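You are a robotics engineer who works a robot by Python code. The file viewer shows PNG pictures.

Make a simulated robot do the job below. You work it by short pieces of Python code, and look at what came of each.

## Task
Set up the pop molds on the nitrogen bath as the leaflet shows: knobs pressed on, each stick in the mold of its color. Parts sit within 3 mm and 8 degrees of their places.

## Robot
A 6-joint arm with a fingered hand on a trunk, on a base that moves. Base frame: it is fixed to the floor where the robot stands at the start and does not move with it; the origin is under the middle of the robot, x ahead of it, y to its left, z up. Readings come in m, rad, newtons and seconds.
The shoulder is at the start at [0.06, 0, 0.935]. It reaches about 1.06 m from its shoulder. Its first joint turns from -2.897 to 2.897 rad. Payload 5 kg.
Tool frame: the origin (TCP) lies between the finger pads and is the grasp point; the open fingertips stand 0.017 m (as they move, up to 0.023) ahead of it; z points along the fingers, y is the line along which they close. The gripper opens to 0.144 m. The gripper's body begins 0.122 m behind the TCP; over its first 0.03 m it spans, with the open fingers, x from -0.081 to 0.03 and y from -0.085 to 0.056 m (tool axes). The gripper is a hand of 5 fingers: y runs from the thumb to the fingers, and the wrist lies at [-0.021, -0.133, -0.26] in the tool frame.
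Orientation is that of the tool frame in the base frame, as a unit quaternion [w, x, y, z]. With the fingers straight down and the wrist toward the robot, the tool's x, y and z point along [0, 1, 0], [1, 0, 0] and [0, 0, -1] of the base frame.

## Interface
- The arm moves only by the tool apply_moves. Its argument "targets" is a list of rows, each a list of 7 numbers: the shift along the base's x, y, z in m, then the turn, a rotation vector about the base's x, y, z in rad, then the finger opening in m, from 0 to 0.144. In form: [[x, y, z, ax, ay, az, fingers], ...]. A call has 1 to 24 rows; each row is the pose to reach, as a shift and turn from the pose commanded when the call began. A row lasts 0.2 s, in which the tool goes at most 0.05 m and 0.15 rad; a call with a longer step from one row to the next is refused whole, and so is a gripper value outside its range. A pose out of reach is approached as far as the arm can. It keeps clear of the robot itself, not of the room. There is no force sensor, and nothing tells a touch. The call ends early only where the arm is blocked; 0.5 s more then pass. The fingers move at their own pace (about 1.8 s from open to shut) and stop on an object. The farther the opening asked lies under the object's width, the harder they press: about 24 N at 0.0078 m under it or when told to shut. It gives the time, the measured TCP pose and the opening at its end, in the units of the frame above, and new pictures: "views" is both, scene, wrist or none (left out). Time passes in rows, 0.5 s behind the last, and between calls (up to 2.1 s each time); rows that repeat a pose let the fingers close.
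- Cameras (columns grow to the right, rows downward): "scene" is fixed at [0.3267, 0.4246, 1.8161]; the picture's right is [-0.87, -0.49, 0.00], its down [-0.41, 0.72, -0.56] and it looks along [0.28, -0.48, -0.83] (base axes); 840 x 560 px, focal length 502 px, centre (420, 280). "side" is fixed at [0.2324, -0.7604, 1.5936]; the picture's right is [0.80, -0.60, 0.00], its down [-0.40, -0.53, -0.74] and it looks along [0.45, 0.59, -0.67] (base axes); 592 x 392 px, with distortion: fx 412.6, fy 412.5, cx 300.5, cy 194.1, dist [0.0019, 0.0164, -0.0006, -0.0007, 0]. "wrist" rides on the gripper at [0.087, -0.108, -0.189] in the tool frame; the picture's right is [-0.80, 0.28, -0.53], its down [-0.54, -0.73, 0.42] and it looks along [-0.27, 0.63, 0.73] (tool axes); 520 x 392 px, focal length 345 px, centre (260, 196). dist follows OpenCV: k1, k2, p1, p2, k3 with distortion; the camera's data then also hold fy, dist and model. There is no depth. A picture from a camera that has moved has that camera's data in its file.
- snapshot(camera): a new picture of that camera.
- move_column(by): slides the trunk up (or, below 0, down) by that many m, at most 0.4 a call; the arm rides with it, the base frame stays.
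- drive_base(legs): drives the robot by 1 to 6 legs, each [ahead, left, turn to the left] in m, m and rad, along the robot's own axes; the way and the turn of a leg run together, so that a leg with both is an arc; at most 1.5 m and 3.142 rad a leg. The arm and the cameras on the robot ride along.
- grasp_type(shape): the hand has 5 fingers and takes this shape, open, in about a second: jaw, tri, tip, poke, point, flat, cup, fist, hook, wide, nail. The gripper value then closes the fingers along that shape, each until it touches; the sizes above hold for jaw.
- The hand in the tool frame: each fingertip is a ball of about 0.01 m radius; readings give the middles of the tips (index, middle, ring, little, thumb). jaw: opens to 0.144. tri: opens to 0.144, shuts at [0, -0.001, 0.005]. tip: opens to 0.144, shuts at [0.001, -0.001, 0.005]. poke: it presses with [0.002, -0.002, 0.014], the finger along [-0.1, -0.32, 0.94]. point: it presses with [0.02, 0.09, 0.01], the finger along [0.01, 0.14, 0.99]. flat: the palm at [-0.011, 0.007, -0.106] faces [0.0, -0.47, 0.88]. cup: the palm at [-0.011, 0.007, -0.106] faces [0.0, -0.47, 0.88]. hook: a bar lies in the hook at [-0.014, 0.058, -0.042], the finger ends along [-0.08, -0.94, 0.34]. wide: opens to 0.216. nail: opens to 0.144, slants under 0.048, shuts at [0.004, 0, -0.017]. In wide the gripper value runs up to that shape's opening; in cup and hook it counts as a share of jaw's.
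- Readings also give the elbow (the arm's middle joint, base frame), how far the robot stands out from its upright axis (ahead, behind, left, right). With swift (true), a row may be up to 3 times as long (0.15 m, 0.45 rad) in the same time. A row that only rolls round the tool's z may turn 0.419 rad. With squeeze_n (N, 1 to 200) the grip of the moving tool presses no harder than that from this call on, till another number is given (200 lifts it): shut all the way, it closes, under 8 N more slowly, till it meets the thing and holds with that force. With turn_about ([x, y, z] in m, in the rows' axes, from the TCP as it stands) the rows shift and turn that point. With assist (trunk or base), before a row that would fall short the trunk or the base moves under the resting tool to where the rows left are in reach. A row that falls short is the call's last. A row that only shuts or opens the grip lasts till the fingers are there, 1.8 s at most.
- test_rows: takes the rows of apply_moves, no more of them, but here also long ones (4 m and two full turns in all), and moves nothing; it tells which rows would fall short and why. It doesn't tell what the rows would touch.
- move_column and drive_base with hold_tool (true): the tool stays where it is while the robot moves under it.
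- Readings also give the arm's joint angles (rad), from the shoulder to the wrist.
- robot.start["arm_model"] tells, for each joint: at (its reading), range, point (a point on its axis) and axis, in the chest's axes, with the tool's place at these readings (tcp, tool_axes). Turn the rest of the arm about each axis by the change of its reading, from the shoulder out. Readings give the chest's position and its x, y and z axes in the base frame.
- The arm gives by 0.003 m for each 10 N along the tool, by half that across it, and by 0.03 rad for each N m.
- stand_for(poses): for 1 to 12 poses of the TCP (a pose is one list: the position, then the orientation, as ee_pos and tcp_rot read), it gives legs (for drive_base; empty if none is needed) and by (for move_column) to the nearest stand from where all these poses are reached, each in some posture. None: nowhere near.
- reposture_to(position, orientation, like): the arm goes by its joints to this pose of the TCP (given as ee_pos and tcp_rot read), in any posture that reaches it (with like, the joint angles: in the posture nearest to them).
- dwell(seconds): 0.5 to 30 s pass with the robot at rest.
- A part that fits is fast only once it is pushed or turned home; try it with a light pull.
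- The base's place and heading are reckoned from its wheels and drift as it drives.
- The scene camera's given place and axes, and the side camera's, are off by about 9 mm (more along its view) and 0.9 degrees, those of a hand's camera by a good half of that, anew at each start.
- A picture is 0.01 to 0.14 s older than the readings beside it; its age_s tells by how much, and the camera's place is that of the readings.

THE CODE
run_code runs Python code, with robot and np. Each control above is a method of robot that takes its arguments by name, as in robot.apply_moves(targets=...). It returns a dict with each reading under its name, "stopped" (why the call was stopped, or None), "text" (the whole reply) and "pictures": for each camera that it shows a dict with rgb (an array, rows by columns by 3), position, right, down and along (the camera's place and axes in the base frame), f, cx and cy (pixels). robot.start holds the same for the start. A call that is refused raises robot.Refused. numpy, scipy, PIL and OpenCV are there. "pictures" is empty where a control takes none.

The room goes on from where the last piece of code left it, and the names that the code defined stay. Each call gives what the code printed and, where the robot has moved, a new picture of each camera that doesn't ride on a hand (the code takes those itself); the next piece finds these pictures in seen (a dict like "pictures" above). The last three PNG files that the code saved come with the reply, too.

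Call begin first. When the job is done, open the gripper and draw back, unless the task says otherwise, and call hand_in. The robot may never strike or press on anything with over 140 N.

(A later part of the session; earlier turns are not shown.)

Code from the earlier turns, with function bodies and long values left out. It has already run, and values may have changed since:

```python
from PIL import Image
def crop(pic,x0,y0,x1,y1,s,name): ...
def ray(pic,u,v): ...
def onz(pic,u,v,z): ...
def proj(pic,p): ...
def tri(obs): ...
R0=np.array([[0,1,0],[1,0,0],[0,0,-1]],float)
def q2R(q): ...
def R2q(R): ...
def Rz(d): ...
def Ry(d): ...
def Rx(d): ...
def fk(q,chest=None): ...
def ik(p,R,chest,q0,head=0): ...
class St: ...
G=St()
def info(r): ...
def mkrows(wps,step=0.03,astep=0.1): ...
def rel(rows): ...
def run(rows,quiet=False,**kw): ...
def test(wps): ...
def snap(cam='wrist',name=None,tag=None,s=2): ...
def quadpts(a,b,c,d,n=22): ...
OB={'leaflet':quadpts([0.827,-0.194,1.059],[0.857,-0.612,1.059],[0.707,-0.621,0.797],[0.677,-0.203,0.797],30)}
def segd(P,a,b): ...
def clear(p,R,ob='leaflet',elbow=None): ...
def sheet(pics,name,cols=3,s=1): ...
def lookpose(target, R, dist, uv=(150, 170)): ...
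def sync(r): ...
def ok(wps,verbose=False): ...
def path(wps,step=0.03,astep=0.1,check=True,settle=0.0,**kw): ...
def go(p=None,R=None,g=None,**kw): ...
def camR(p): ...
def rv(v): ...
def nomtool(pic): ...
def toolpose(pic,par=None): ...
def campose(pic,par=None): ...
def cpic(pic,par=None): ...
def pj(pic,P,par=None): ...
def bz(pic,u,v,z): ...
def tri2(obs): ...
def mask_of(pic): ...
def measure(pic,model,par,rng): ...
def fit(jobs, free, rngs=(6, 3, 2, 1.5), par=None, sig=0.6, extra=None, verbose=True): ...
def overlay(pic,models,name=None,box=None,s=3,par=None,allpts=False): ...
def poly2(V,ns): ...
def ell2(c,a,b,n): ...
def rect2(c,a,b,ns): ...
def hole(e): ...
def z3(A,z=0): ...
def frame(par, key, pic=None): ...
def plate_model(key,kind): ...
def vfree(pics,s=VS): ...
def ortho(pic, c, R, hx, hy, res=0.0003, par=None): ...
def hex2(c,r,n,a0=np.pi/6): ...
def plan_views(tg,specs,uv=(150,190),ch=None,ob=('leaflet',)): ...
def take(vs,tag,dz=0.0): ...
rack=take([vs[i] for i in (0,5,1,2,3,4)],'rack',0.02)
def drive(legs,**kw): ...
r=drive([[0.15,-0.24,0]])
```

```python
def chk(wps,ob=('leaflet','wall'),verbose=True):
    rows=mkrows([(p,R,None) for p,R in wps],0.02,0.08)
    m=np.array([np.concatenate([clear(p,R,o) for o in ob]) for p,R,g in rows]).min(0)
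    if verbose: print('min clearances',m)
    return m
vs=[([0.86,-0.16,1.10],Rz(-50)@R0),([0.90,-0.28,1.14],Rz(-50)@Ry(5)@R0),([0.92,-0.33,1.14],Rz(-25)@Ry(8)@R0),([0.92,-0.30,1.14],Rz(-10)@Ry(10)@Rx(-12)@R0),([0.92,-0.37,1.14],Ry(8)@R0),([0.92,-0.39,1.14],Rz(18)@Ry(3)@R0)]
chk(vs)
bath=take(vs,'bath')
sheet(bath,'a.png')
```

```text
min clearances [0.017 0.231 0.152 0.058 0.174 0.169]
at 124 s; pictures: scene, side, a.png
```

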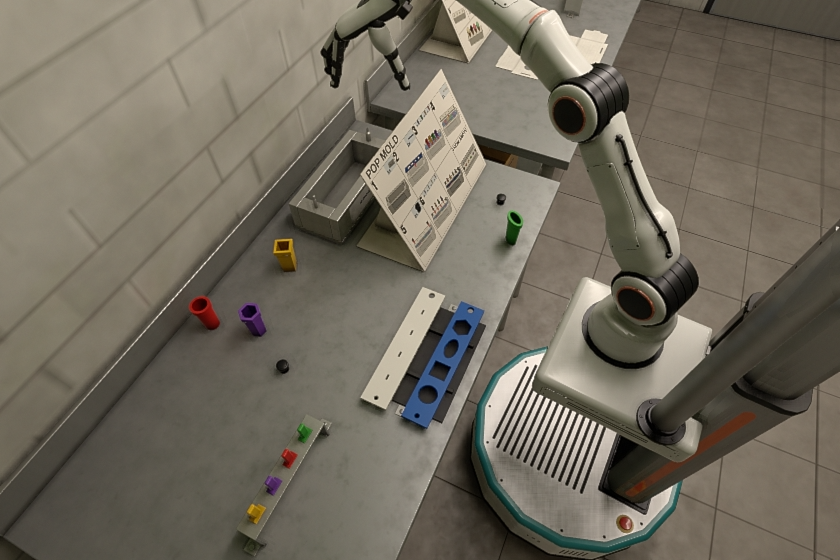

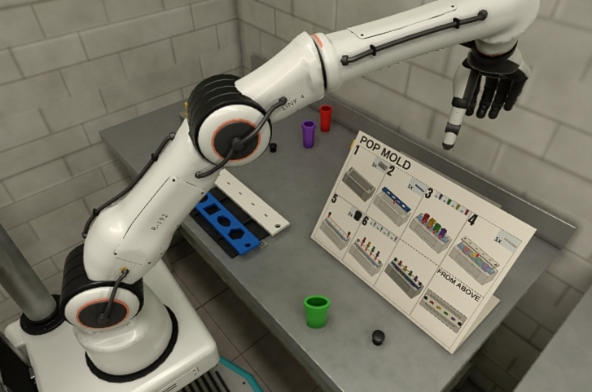

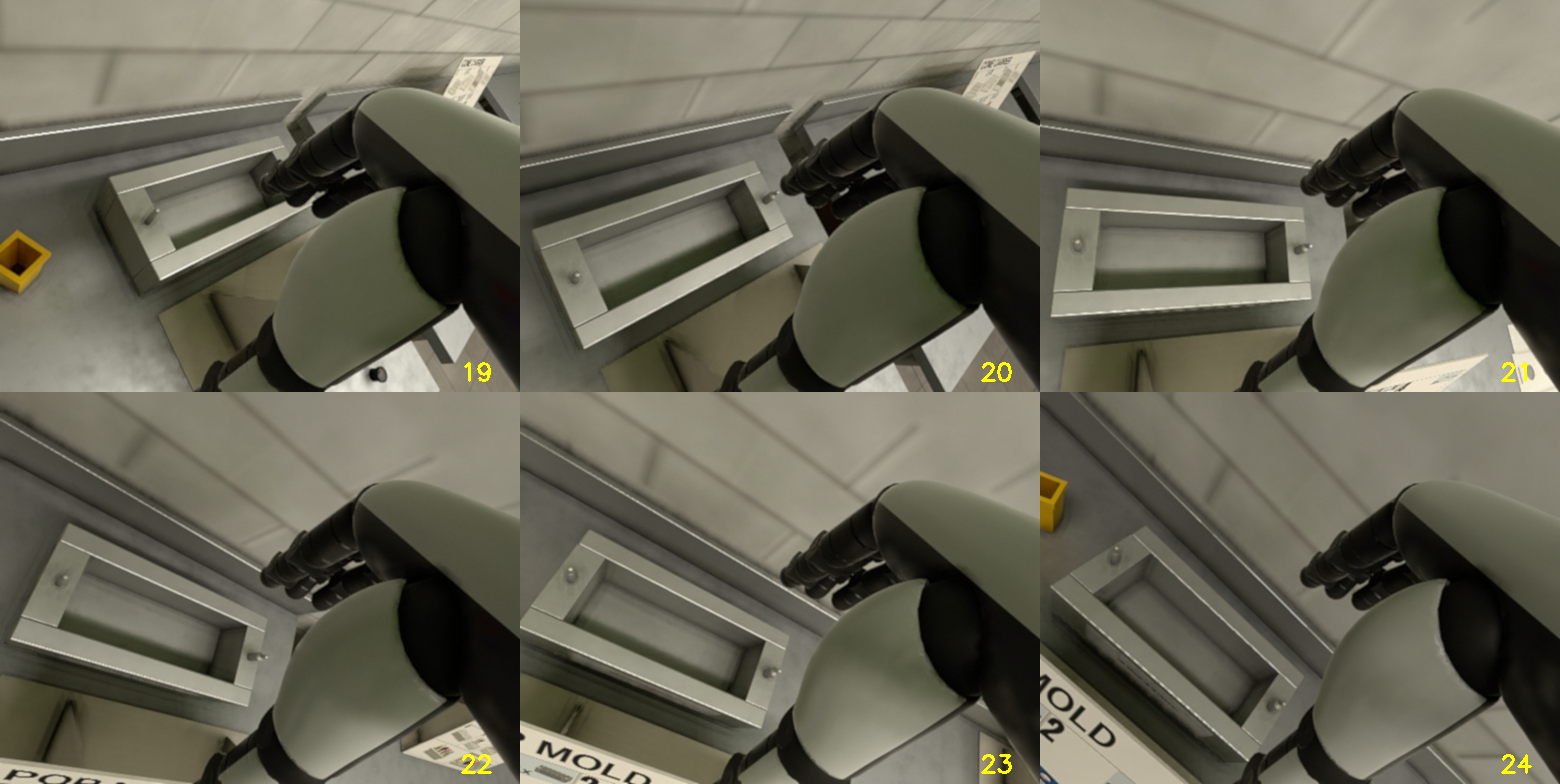

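```python
crop(bath[0],70,120,310,310,5,'a.png')
crop(bath[1],0,150,290,360,5,'b.png')
crop(bath[4],0,130,290,350,5,'c.png')
```

```text
at 124 s; pictures: a.png, b.png, c.png
```

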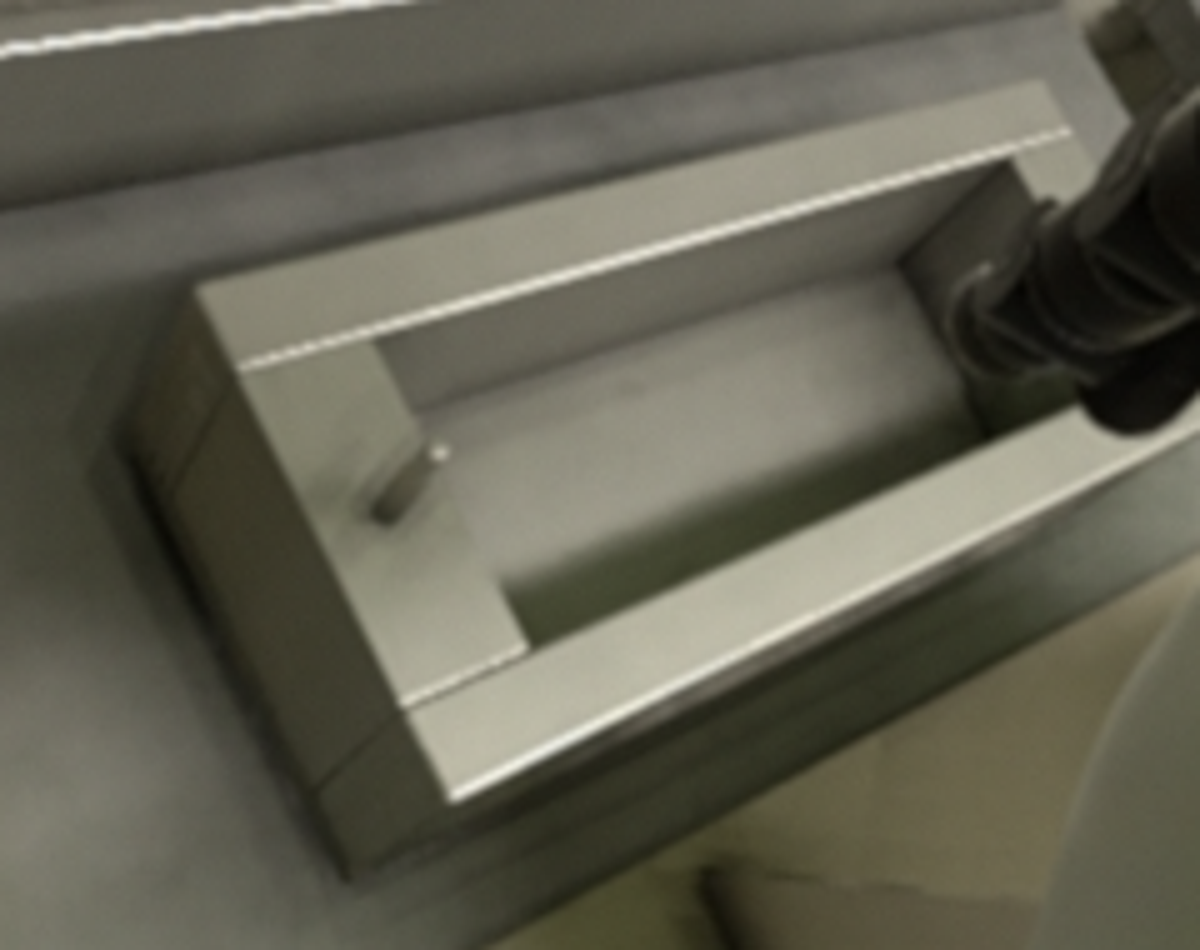

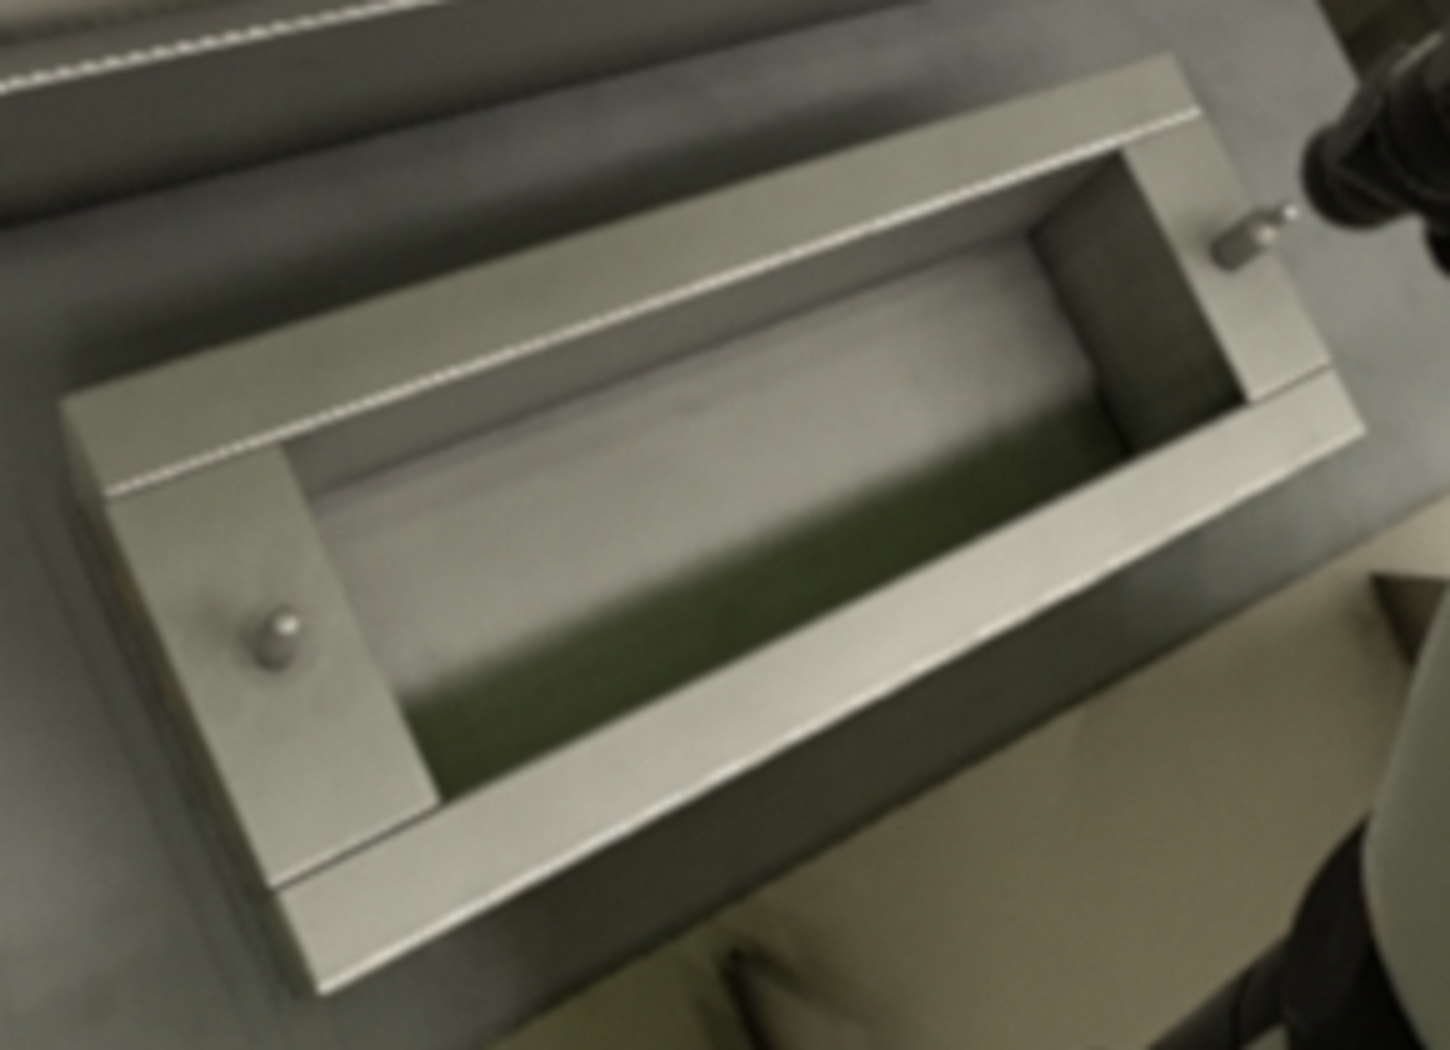

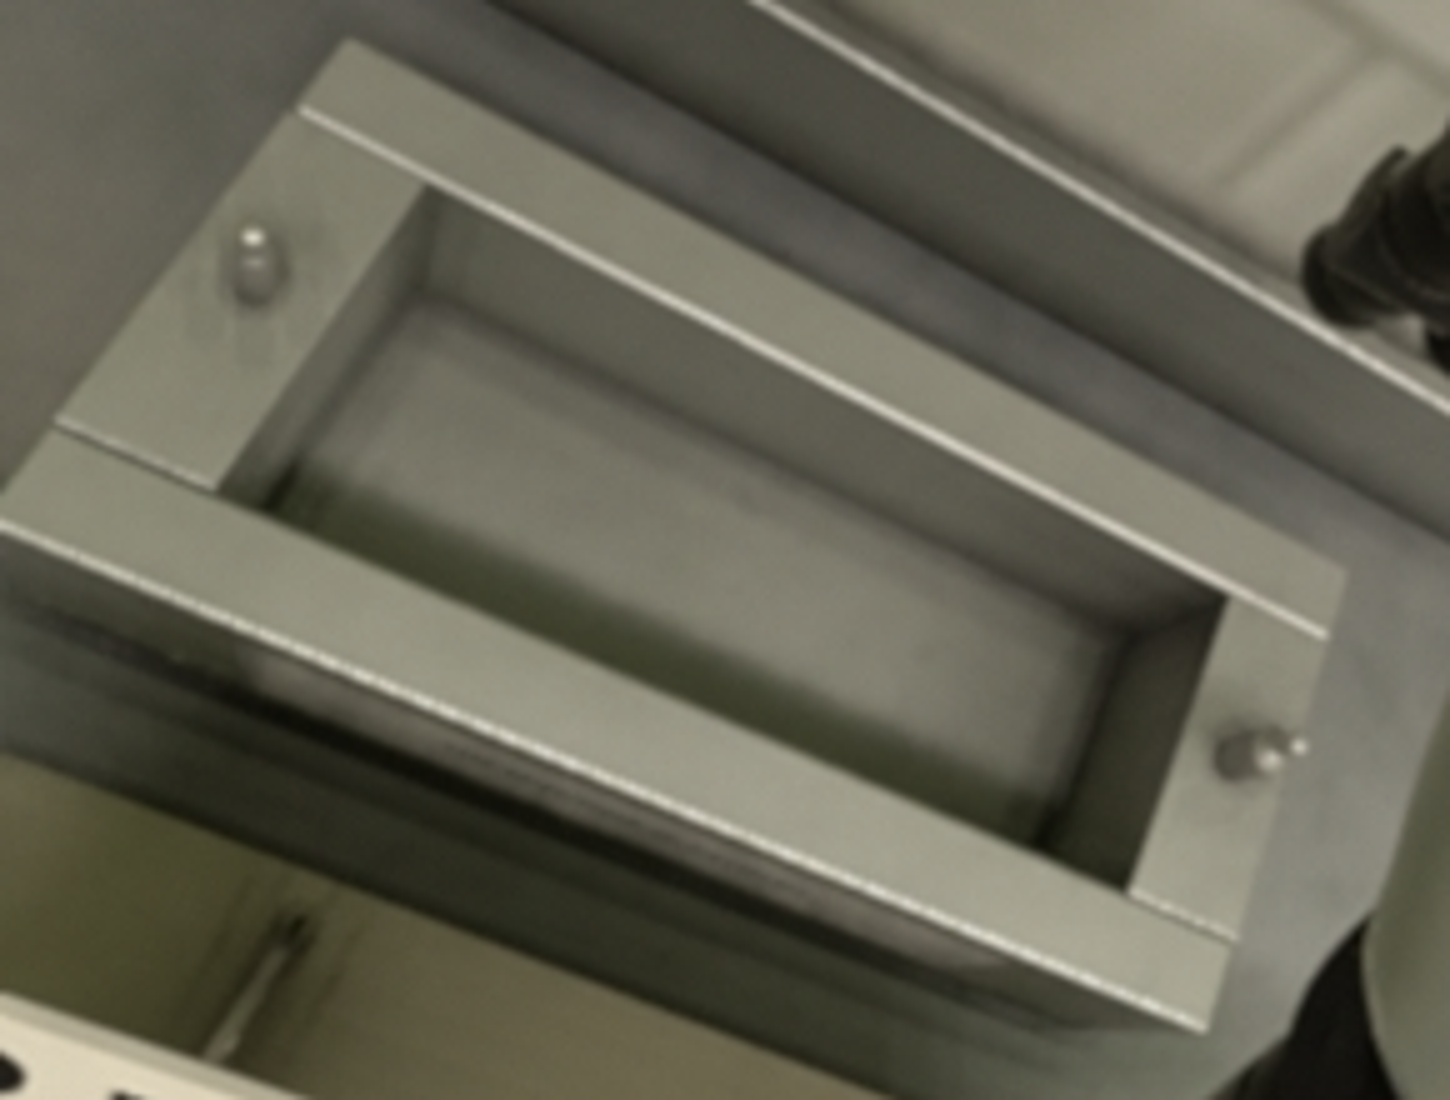

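```python
A=lambda x,y:(bath[0],70+x/5,120+y/5);B=lambda x,y:(bath[1],x/5,150+y/5);C=lambda x,y:(bath[4],x/5,130+y/5)
bp={'o_fl':[A(197,288),B(62,400),C(350,37)],'o_fr':[A(1040,80),B(1170,50),C(1348,572)],'o_nl':[A(452,802),B(322,995)],'o_nr':[B(1366,430),C(1206,1033)],
'i_fl':[A(372,340),B(282,443),C(428,186)],'i_fr':[A(1012,158),B(1122,150),C(1228,597)],'i_nl':[A(529,650),B(441,803),C(214,491)],'i_nr':[B(1250,405),C(1127,893)],
'tip1':[A(440,453),B(288,623),C(252,237)],'tip2':[B(1290,213),C(1298,747)],'sh2':[B(1265,233),C(1268,758)],'foot1':[A(385,512),B(273,650),C(255,284)],'foot2':[B(1228,252),C(1238,755)],'floor_fr':[A(900,264),B(1030,234),C(1130,632)]}
BP={}
for k,o in bp.items(): BP[k],e=tri2(o); print(k,BP[k],e)
print('bottom', bz(*A(345,880),0.804), bz(*A(125,445),0.804))
```

```text
o_fl [ 1.0381 -0.1679  0.8923] [0.0003, 0.0006, 0.0004]
o_fr [ 1.0644 -0.4796  0.8905] [0.0003, 0.0005, 0.0005]
o_nl [ 0.8985 -0.1795  0.8948] [0.0001, 0.0001]
o_nr [ 0.9252 -0.4941  0.8861] [0.0001, 0.0001]
i_fl [ 1.0156 -0.2047  0.8916] [0.0005, 0.0006, 0.0008]
i_fr [ 1.0349 -0.446   0.8924] [0.0003, 0.0004, 0.0003]
i_nl [ 0.9261 -0.2119  0.8924] [0.0006, 0.0005, 0.0007]
i_nr [ 0.9465 -0.4555  0.8881] [0.0005, 0.0005]
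tip1 [ 0.9691 -0.1915  0.9322] [0.0005, 0.0007, 0.001]
tip2 [ 0.9928 -0.4689  0.9287] [0.0001, 0.0001]
sh2 [ 0.9921 -0.4694  0.9118] [0.0003, 0.0003]
foot1 [ 0.9705 -0.1903  0.8943] [0.0004, 0.0004, 0.0001]
foot2 [ 0.9945 -0.4685  0.8916] [0.0006, 0.0006]
floor_fr [ 1.0359 -0.4463  0.8159] [0.0018, 0.0005, 0.0023]
bottom [ 0.8991 -0.1795  0.804 ] [ 1.0348 -0.1652  0.804 ]
at 124 s; pictures: none, as the robot has not moved
```

```python
go(g=0.07)
print(G.last['fingertips'])
v1=plan_views([0.994,-0.469,0.91],[(4,0,0,0.27),(-20,0,-10,0.28),(-30,-10,-10,0.30),(4,-10,-15,0.30)],uv=(200,240),ob=('leaflet','wall'))
v2=plan_views([0.970,-0.191,0.91],[(4,0,0,0.26),(-30,0,-10,0.27),(-45,-15,-10,0.30),(4,-15,0,0.29)],uv=(190,220),ob=('leaflet','wall'))
```

```text
t 128.7 pos [ 0.9207 -0.39    1.1396] dp(mm) [ 0.7  0.  -0.4] dR(deg) [0.06 0.05 0.07] w 0.0693 q [0.326, 0.625, 0.0, 0.773, -0.079, 1.508, -1.107]  
[[0.0082, 0.0448, 0.0046], [-0.0156, 0.0441, 0.0058], [-0.0389, 0.0461, -0.0003], [-0.061, 0.0489, -0.0178], [0.0, -0.0447, 0.0036]]
(4, 0, 0) [ 0.9767 -0.5055  0.9531] [ 0.43  0.83  0.    0.91  0.13  1.   -0.95] 0.0 [array([0.033, 0.048, 0.025, 0.086]), array([0.059, 0.222, 0.162, 0.235])] low 0.938 xmax 1.081
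(-20, 0, -10) [ 0.9628 -0.4829  0.9667] [ 0.27  0.67  0.    1.14 -0.51  0.82 -0.03] 0.0 [array([0.006, 0.066, 0.032, 0.1  ]), array([0.053, 0.193, 0.165, 0.225])] low 0.95 xmax 1.059
(-30, -10, -10) [ 0.9456 -0.4606  0.976 ] [ 0.18  0.52  0.    1.43 -0.94  0.66  0.65] 0.0 [array([0.   , 0.05 , 0.01 , 0.085]), array([0.085, 0.205, 0.197, 0.261])] low 0.945 xmax 1.036
(4, -10, -15) [ 0.9485 -0.4828  0.9772] [ 0.35  0.49  0.    1.47  0.24  0.4  -0.86] 0.0 [array([0.   , 0.029, 0.004, 0.098]), array([0.082, 0.279, 0.216, 0.303])] low 0.946 xmax 1.049
(4, 0, 0) [ 0.95   -0.2435  0.9423] [ 0.05  0.53  0.    1.42 -0.02  0.64 -0.38] 0.0 [array([0.026, 0.042, 0.012, 0.076]), array([0.065, 0.228, 0.169, 0.242])] low 0.927 xmax 1.055
(-30, 0, -10) [ 0.9243 -0.2128  0.9588] [-0.19  0.56  0.    1.34 -0.96  1.08  0.69] 0.0 [array([0.   , 0.097, 0.02 , 0.11 ]), array([0.07 , 0.184, 0.177, 0.228])] low 0.942 xmax 1.014
(-45, -15, -10) [ 0.9031 -0.1711  0.9694] [-0.38  0.56  0.    1.42 -1.4   1.36  1.18] 0.0 [array([0.01 , 0.15 , 0.058, 0.166]), array([0.118, 0.187, 0.209, 0.259])] low 0.93 xmax 0.979
(4, -15, 0) [ 0.9209 -0.2413  0.9558] [ 0.07  0.32  0.    1.81  0.76  0.17 -0.93] 0.0 [array([ 0.   ,  0.045, -0.025,  0.089]), array([0.094, 0.306, 0.238, 0.333])] low 0.917 xmax 1.021
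at 129 s; pictures: scene, side
```

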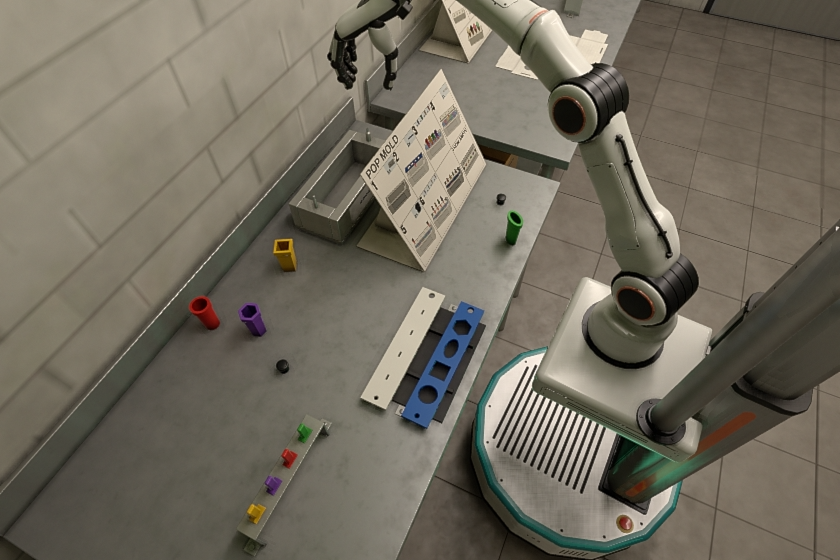

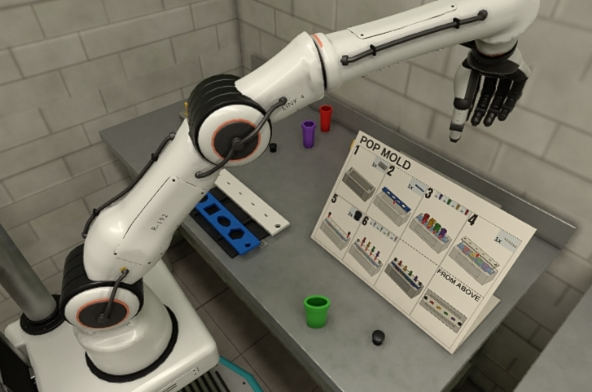

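```python
RB=Rz(4.8)@R0
def safe(wps,lim=0.02,**kw):
    m=chk([(G.p if p is None else np.array(p,float),G.R if R is None else R) for p,R in wps])
    if m.min()<lim: raise RuntimeError('too near')
    return path([(p,R,None) for p,R in wps],**kw)
def wsnap(tag=None,name=None,hide=None):
    p=snap(tag=tag,name=name);p['stand']=G.stand
    if hide is not None: p['hide']=hide
    return p
safe([([0.975,-0.36,1.12],RB),([0.985,-0.40,1.0],RB)],settle=0.8); b2=[wsnap('bath')]
safe([([0.992,-0.50,0.97],RB)],settle=0.8); b2.append(wsnap('bath'))
sd=snap('side');sc=snap('scene')
safe([([0.982,-0.33,0.97],RB)],settle=0.8); b2.append(wsnap('bath'))
safe([([0.970,-0.24,0.965],RB)],settle=0.8); b2.append(wsnap('bath'))
sheet(b2,'a.png',2,1.5);crop(sd,380,40,592,280,4,'b.png');crop(sc,300,0,520,200,4,'c.png')
```

```text
min clearances [0.044 0.097 0.069 0.042 0.206 0.145]
t 131.2 pos [ 0.985  -0.4008  0.9977] dp(mm) [ 0.  -0.8 -2.3] dR(deg) [-0.08 -0.08 -0.02] w 0.0701 q [0.286, 0.698, 0.0, 1.018, 0.04, 0.972, -0.766]  
min clearances [0.049 0.068 0.048 0.042 0.206 0.145]
t 133.5 pos [ 0.9916 -0.5006  0.9714] dp(mm) [-0.4 -0.6  1.4] dR(deg) [-0.08 -0.08 -0.02] w 0.0701 q [0.417, 0.887, 0.0, 0.77, 0.073, 1.091, -0.935]  
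min clearances [0.049 0.068 0.048 0.04  0.203 0.143]
t 135.8 pos [ 0.9824 -0.3296  0.9691] dp(mm) [ 0.4  0.4 -0.9] dR(deg) [-0.08 -0.08 -0.02] w 0.0701 q [0.182, 0.642, 0.0, 1.182, 0.033, 0.817, -0.62]  
min clearances [0.046 0.065 0.042 0.041 0.204 0.144]
t 137.9 pos [ 0.9692 -0.2397  0.965 ] dp(mm) [-0.8  0.3  0. ] dR(deg) [-0.24 -0.09 -0.02] w 0.0701 q [0.044, 0.569, 0.0, 1.306, -0.059, 0.73, -0.4]
at 138 s; pictures: scene, side, a.png, b.png, c.png
```

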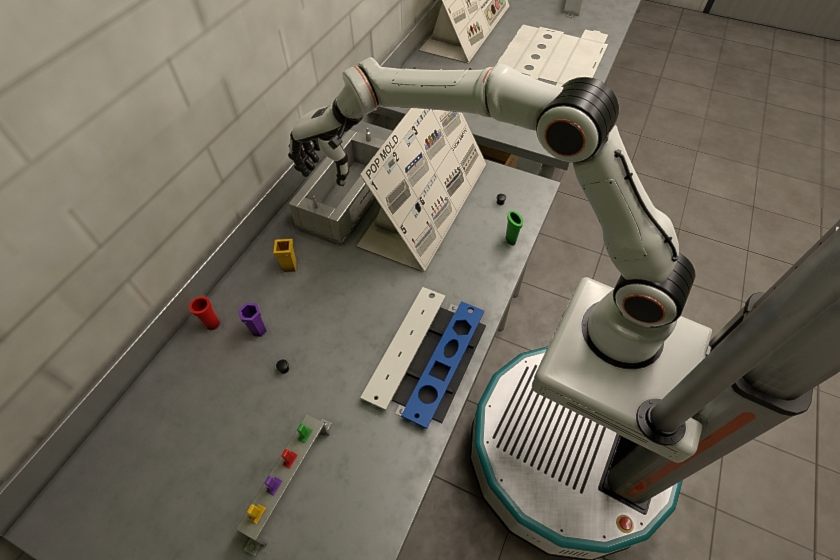

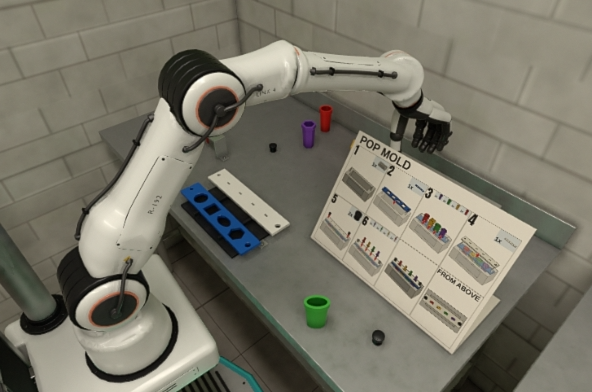

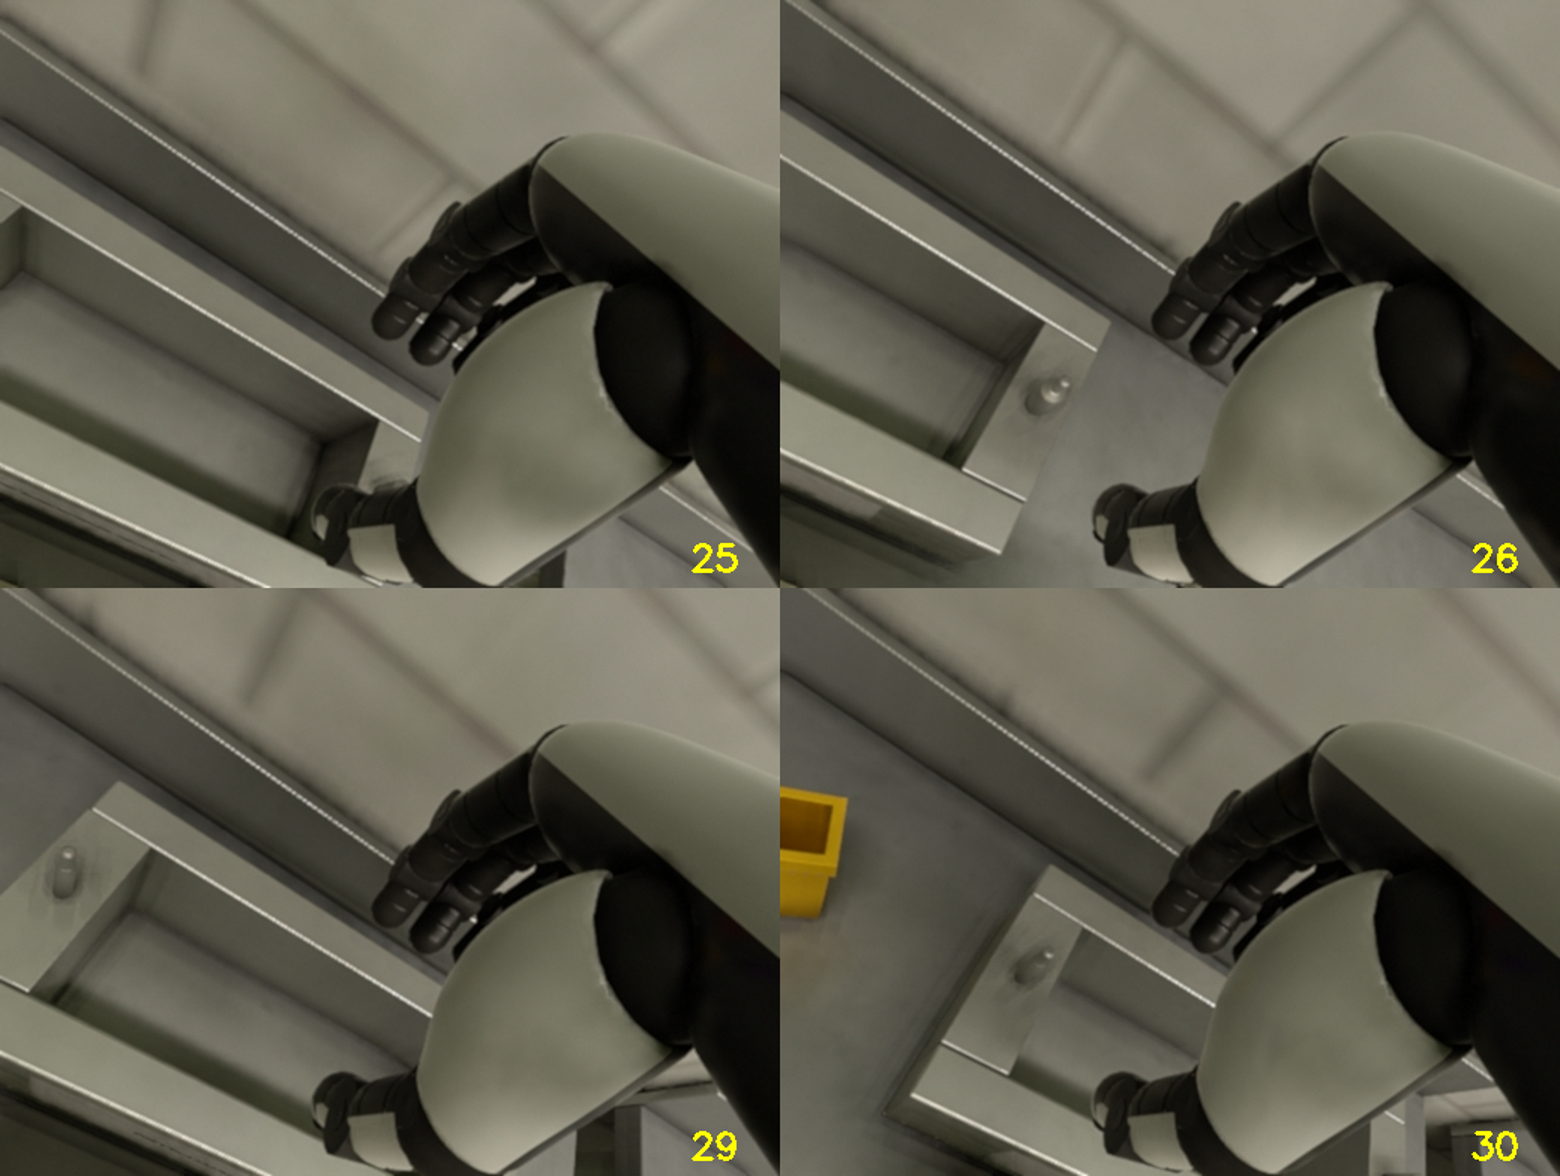

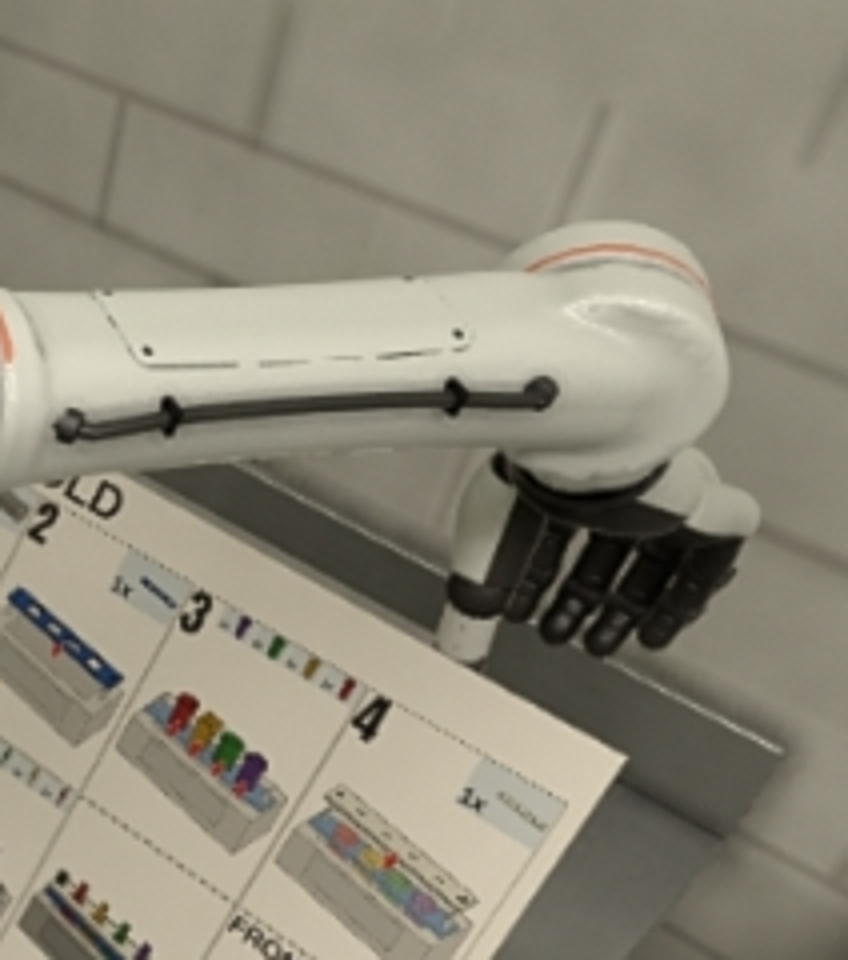

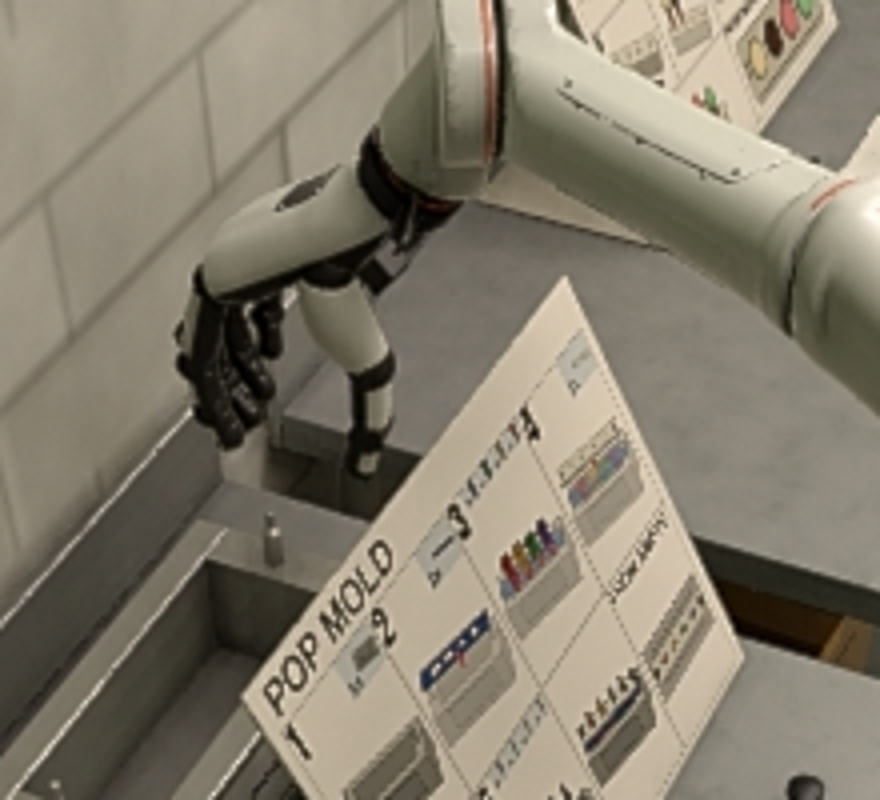

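```python
def zoom(pic,P,half=24,s=10,gain=False,models=None):
    u,v=pj(pic,P);u=int(u);v=int(v)
    im=overlay(pic,models or [],None,(u-half,v-half,u+half,v+half),s)
    if gain:
        lo_,hi_=np.percentile(im[im.sum(2)>0],[1,99.8]);im=np.clip((im-lo_)*255/(hi_-lo_),0,255).astype(np.uint8)
    return im
p1=[0.970,-0.191,0.91];p2=[0.9935,-0.469,0.91]
Image.fromarray(np.vstack([np.hstack([zoom(b2[2],p1,gain=True),zoom(b2[3],p1,gain=True),zoom(bath[0],p1,gain=True)]),np.hstack([zoom(b2[1],p2,gain=True),zoom(bath[1],p2,gain=True),zoom(bath[2],p2,gain=True)])])).save('a.png')
safe([([0.965,-0.10,1.0],RB),([0.90,0.0,1.03],RB)])
go(g=0.144)
vs=plan_views([0.565,0.0,0.826],[(0,25,0,0.40),(-30,20,0,0.40),(25,15,0,0.42),(-40,25,0,0.36),(30,5,0,0.40)],uv=(160,180))
```

```text
min clearances [0.046 0.077 0.045 0.039 0.203 0.142]
t 140.5 pos [0.9003 0.0016 1.0292] dp(mm) [ 0.3  1.6 -0.8] dR(deg) [-0.23 -0.25 -0.02] w 0.0701 q [-0.365, 0.442, 0.0, 1.337, -0.48, 0.873, 0.178]  
t 142.1 pos [0.9003 0.0016 1.0294] dp(mm) [ 0.3  1.6 -0.6] dR(deg) [-0.08 -0.08 -0.02] w 0.1411 q [-0.363, 0.442, 0.0, 1.337, -0.476, 0.874, 0.175]  
(0, 25, 0) [ 0.523  -0.0834  1.0045] [-0.42 -0.32  0.    2.19 -0.45  1.26  0.11] 0.0 [array([0.136, 0.337, 0.262, 0.341])] low 0.949 xmax 0.618
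(-30, 20, 0) [ 0.4736 -0.0435  1.0002] [-0.73 -0.42  0.    2.29 -0.71  1.41  0.95] 0.0 [array([0.215, 0.398, 0.337, 0.421])] low 0.952 xmax 0.555
(25, 15, 0) [ 0.5288 -0.1087  1.0135] [-0.31 -0.46  0.    2.3  -0.23  1.08 -0.45] 0.0 [array([0.124, 0.357, 0.271, 0.358])] low 0.973 xmax 0.648
(-40, 25, 0) [ 0.4836 -0.041   0.965 ] [-0.65 -0.33  0.    2.31 -0.6   1.33  1.07] 0.0 [array([0.192, 0.356, 0.303, 0.378])] low 0.909 xmax 0.554
(30, 5, 0) [ 0.5197 -0.1224  0.9794] [-0.2  -0.62  0.    2.52  0.04  0.84 -0.7 ] 0.0 [array([0.119, 0.364, 0.275, 0.371])] low 0.956 xmax 0.642
at 142 s; pictures: scene, side, a.png
```

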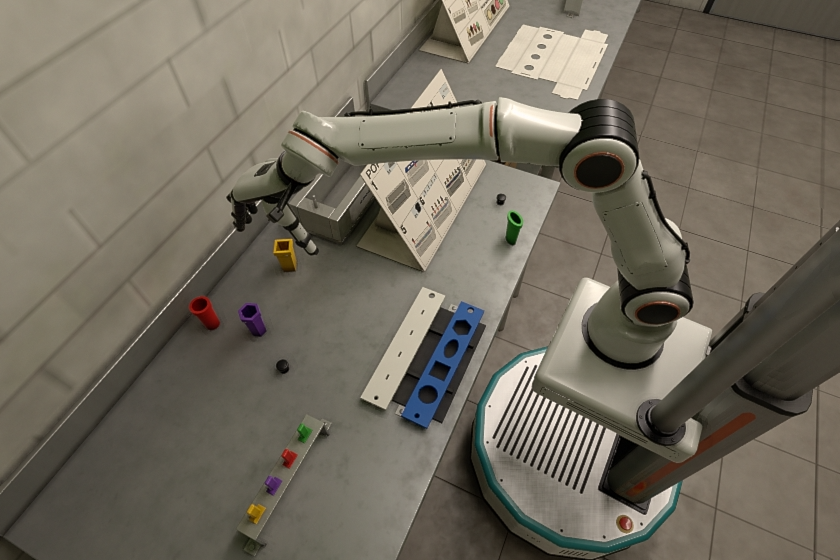

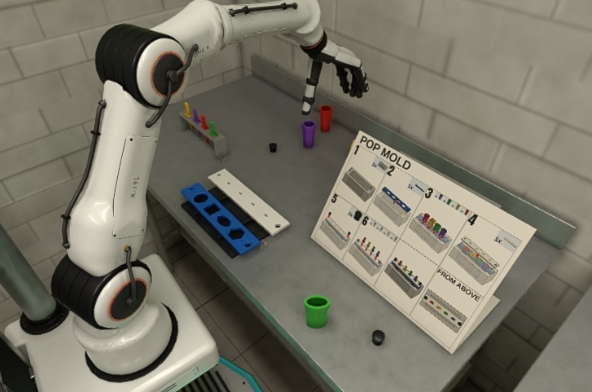

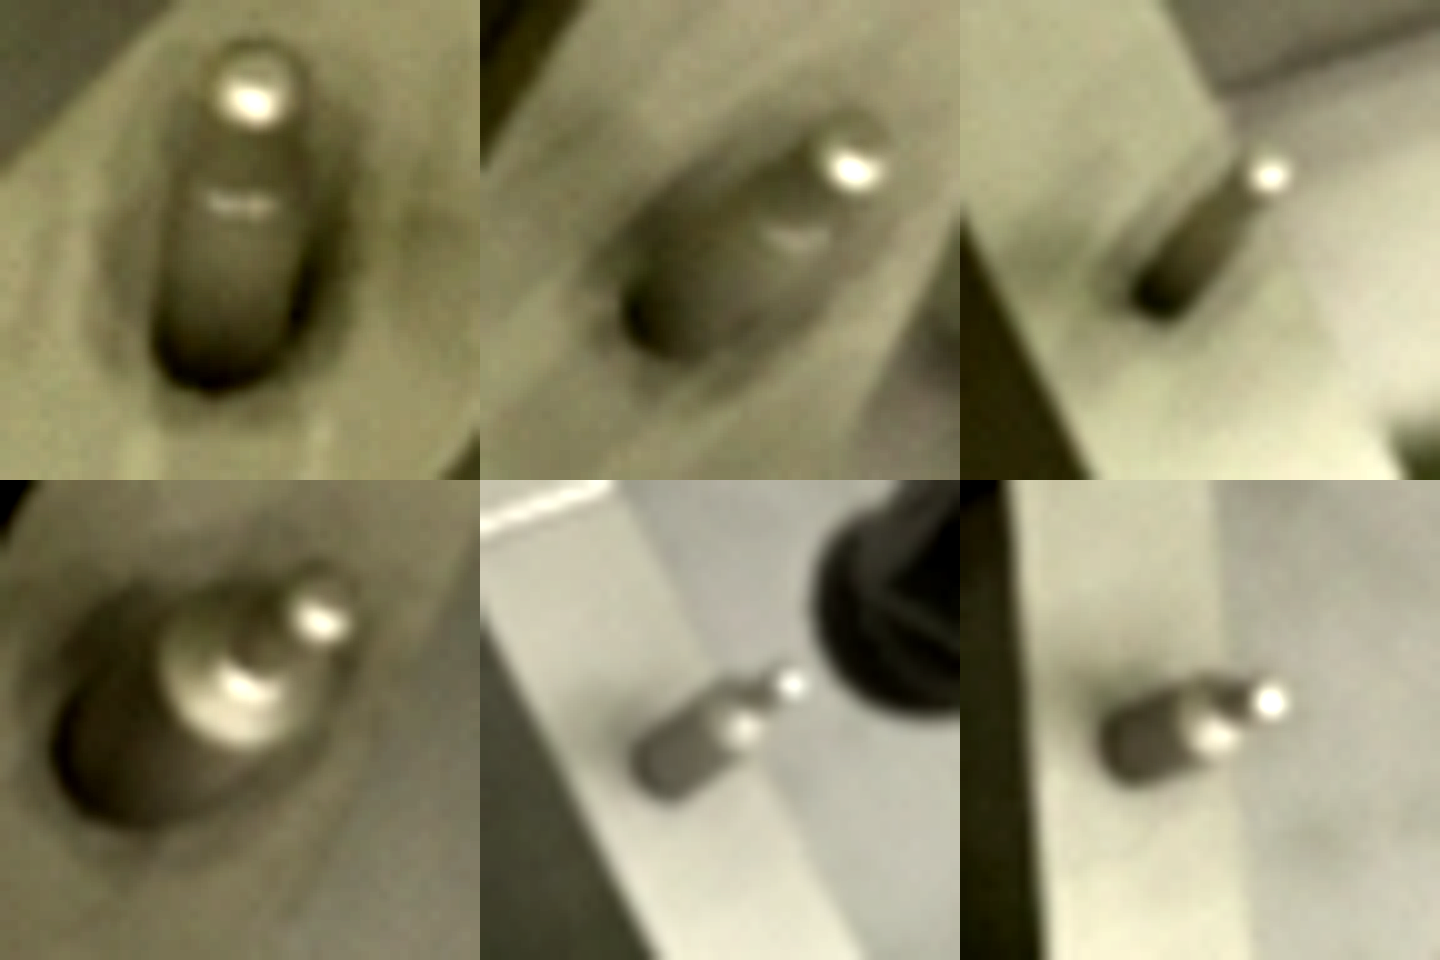

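```python
safe([([0.70,0.02,1.04],Ry(10)@R0)])
cal1=take([(np.array([0.55,-0.05,1.0]),Ry(25)@R0),(np.array([0.50,-0.02,0.99]),Rz(-30)@Ry(25)@R0),(np.array([0.54,0.0,0.93]),Rz(-10)@Ry(10)@R0),(np.array([0.56,-0.06,0.98]),Rz(25)@Ry(15)@R0),(np.array([0.58,-0.03,0.95]),Rz(15)@R0)],'cal')
sheet(cal1,'a.png')
```

```text
min clearances [0.117 0.245 0.161 0.112 0.275 0.215]
t 144.0 pos [0.7006 0.0226 1.0404] dp(mm) [0.6 2.6 0.4] dR(deg) [ 0.14 -0.26 -0.26] w 0.141 q [-0.543, 0.065, 0.0, 1.759, -0.59, 1.08, 0.386]
at 155 s; pictures: scene, side, a.png
```

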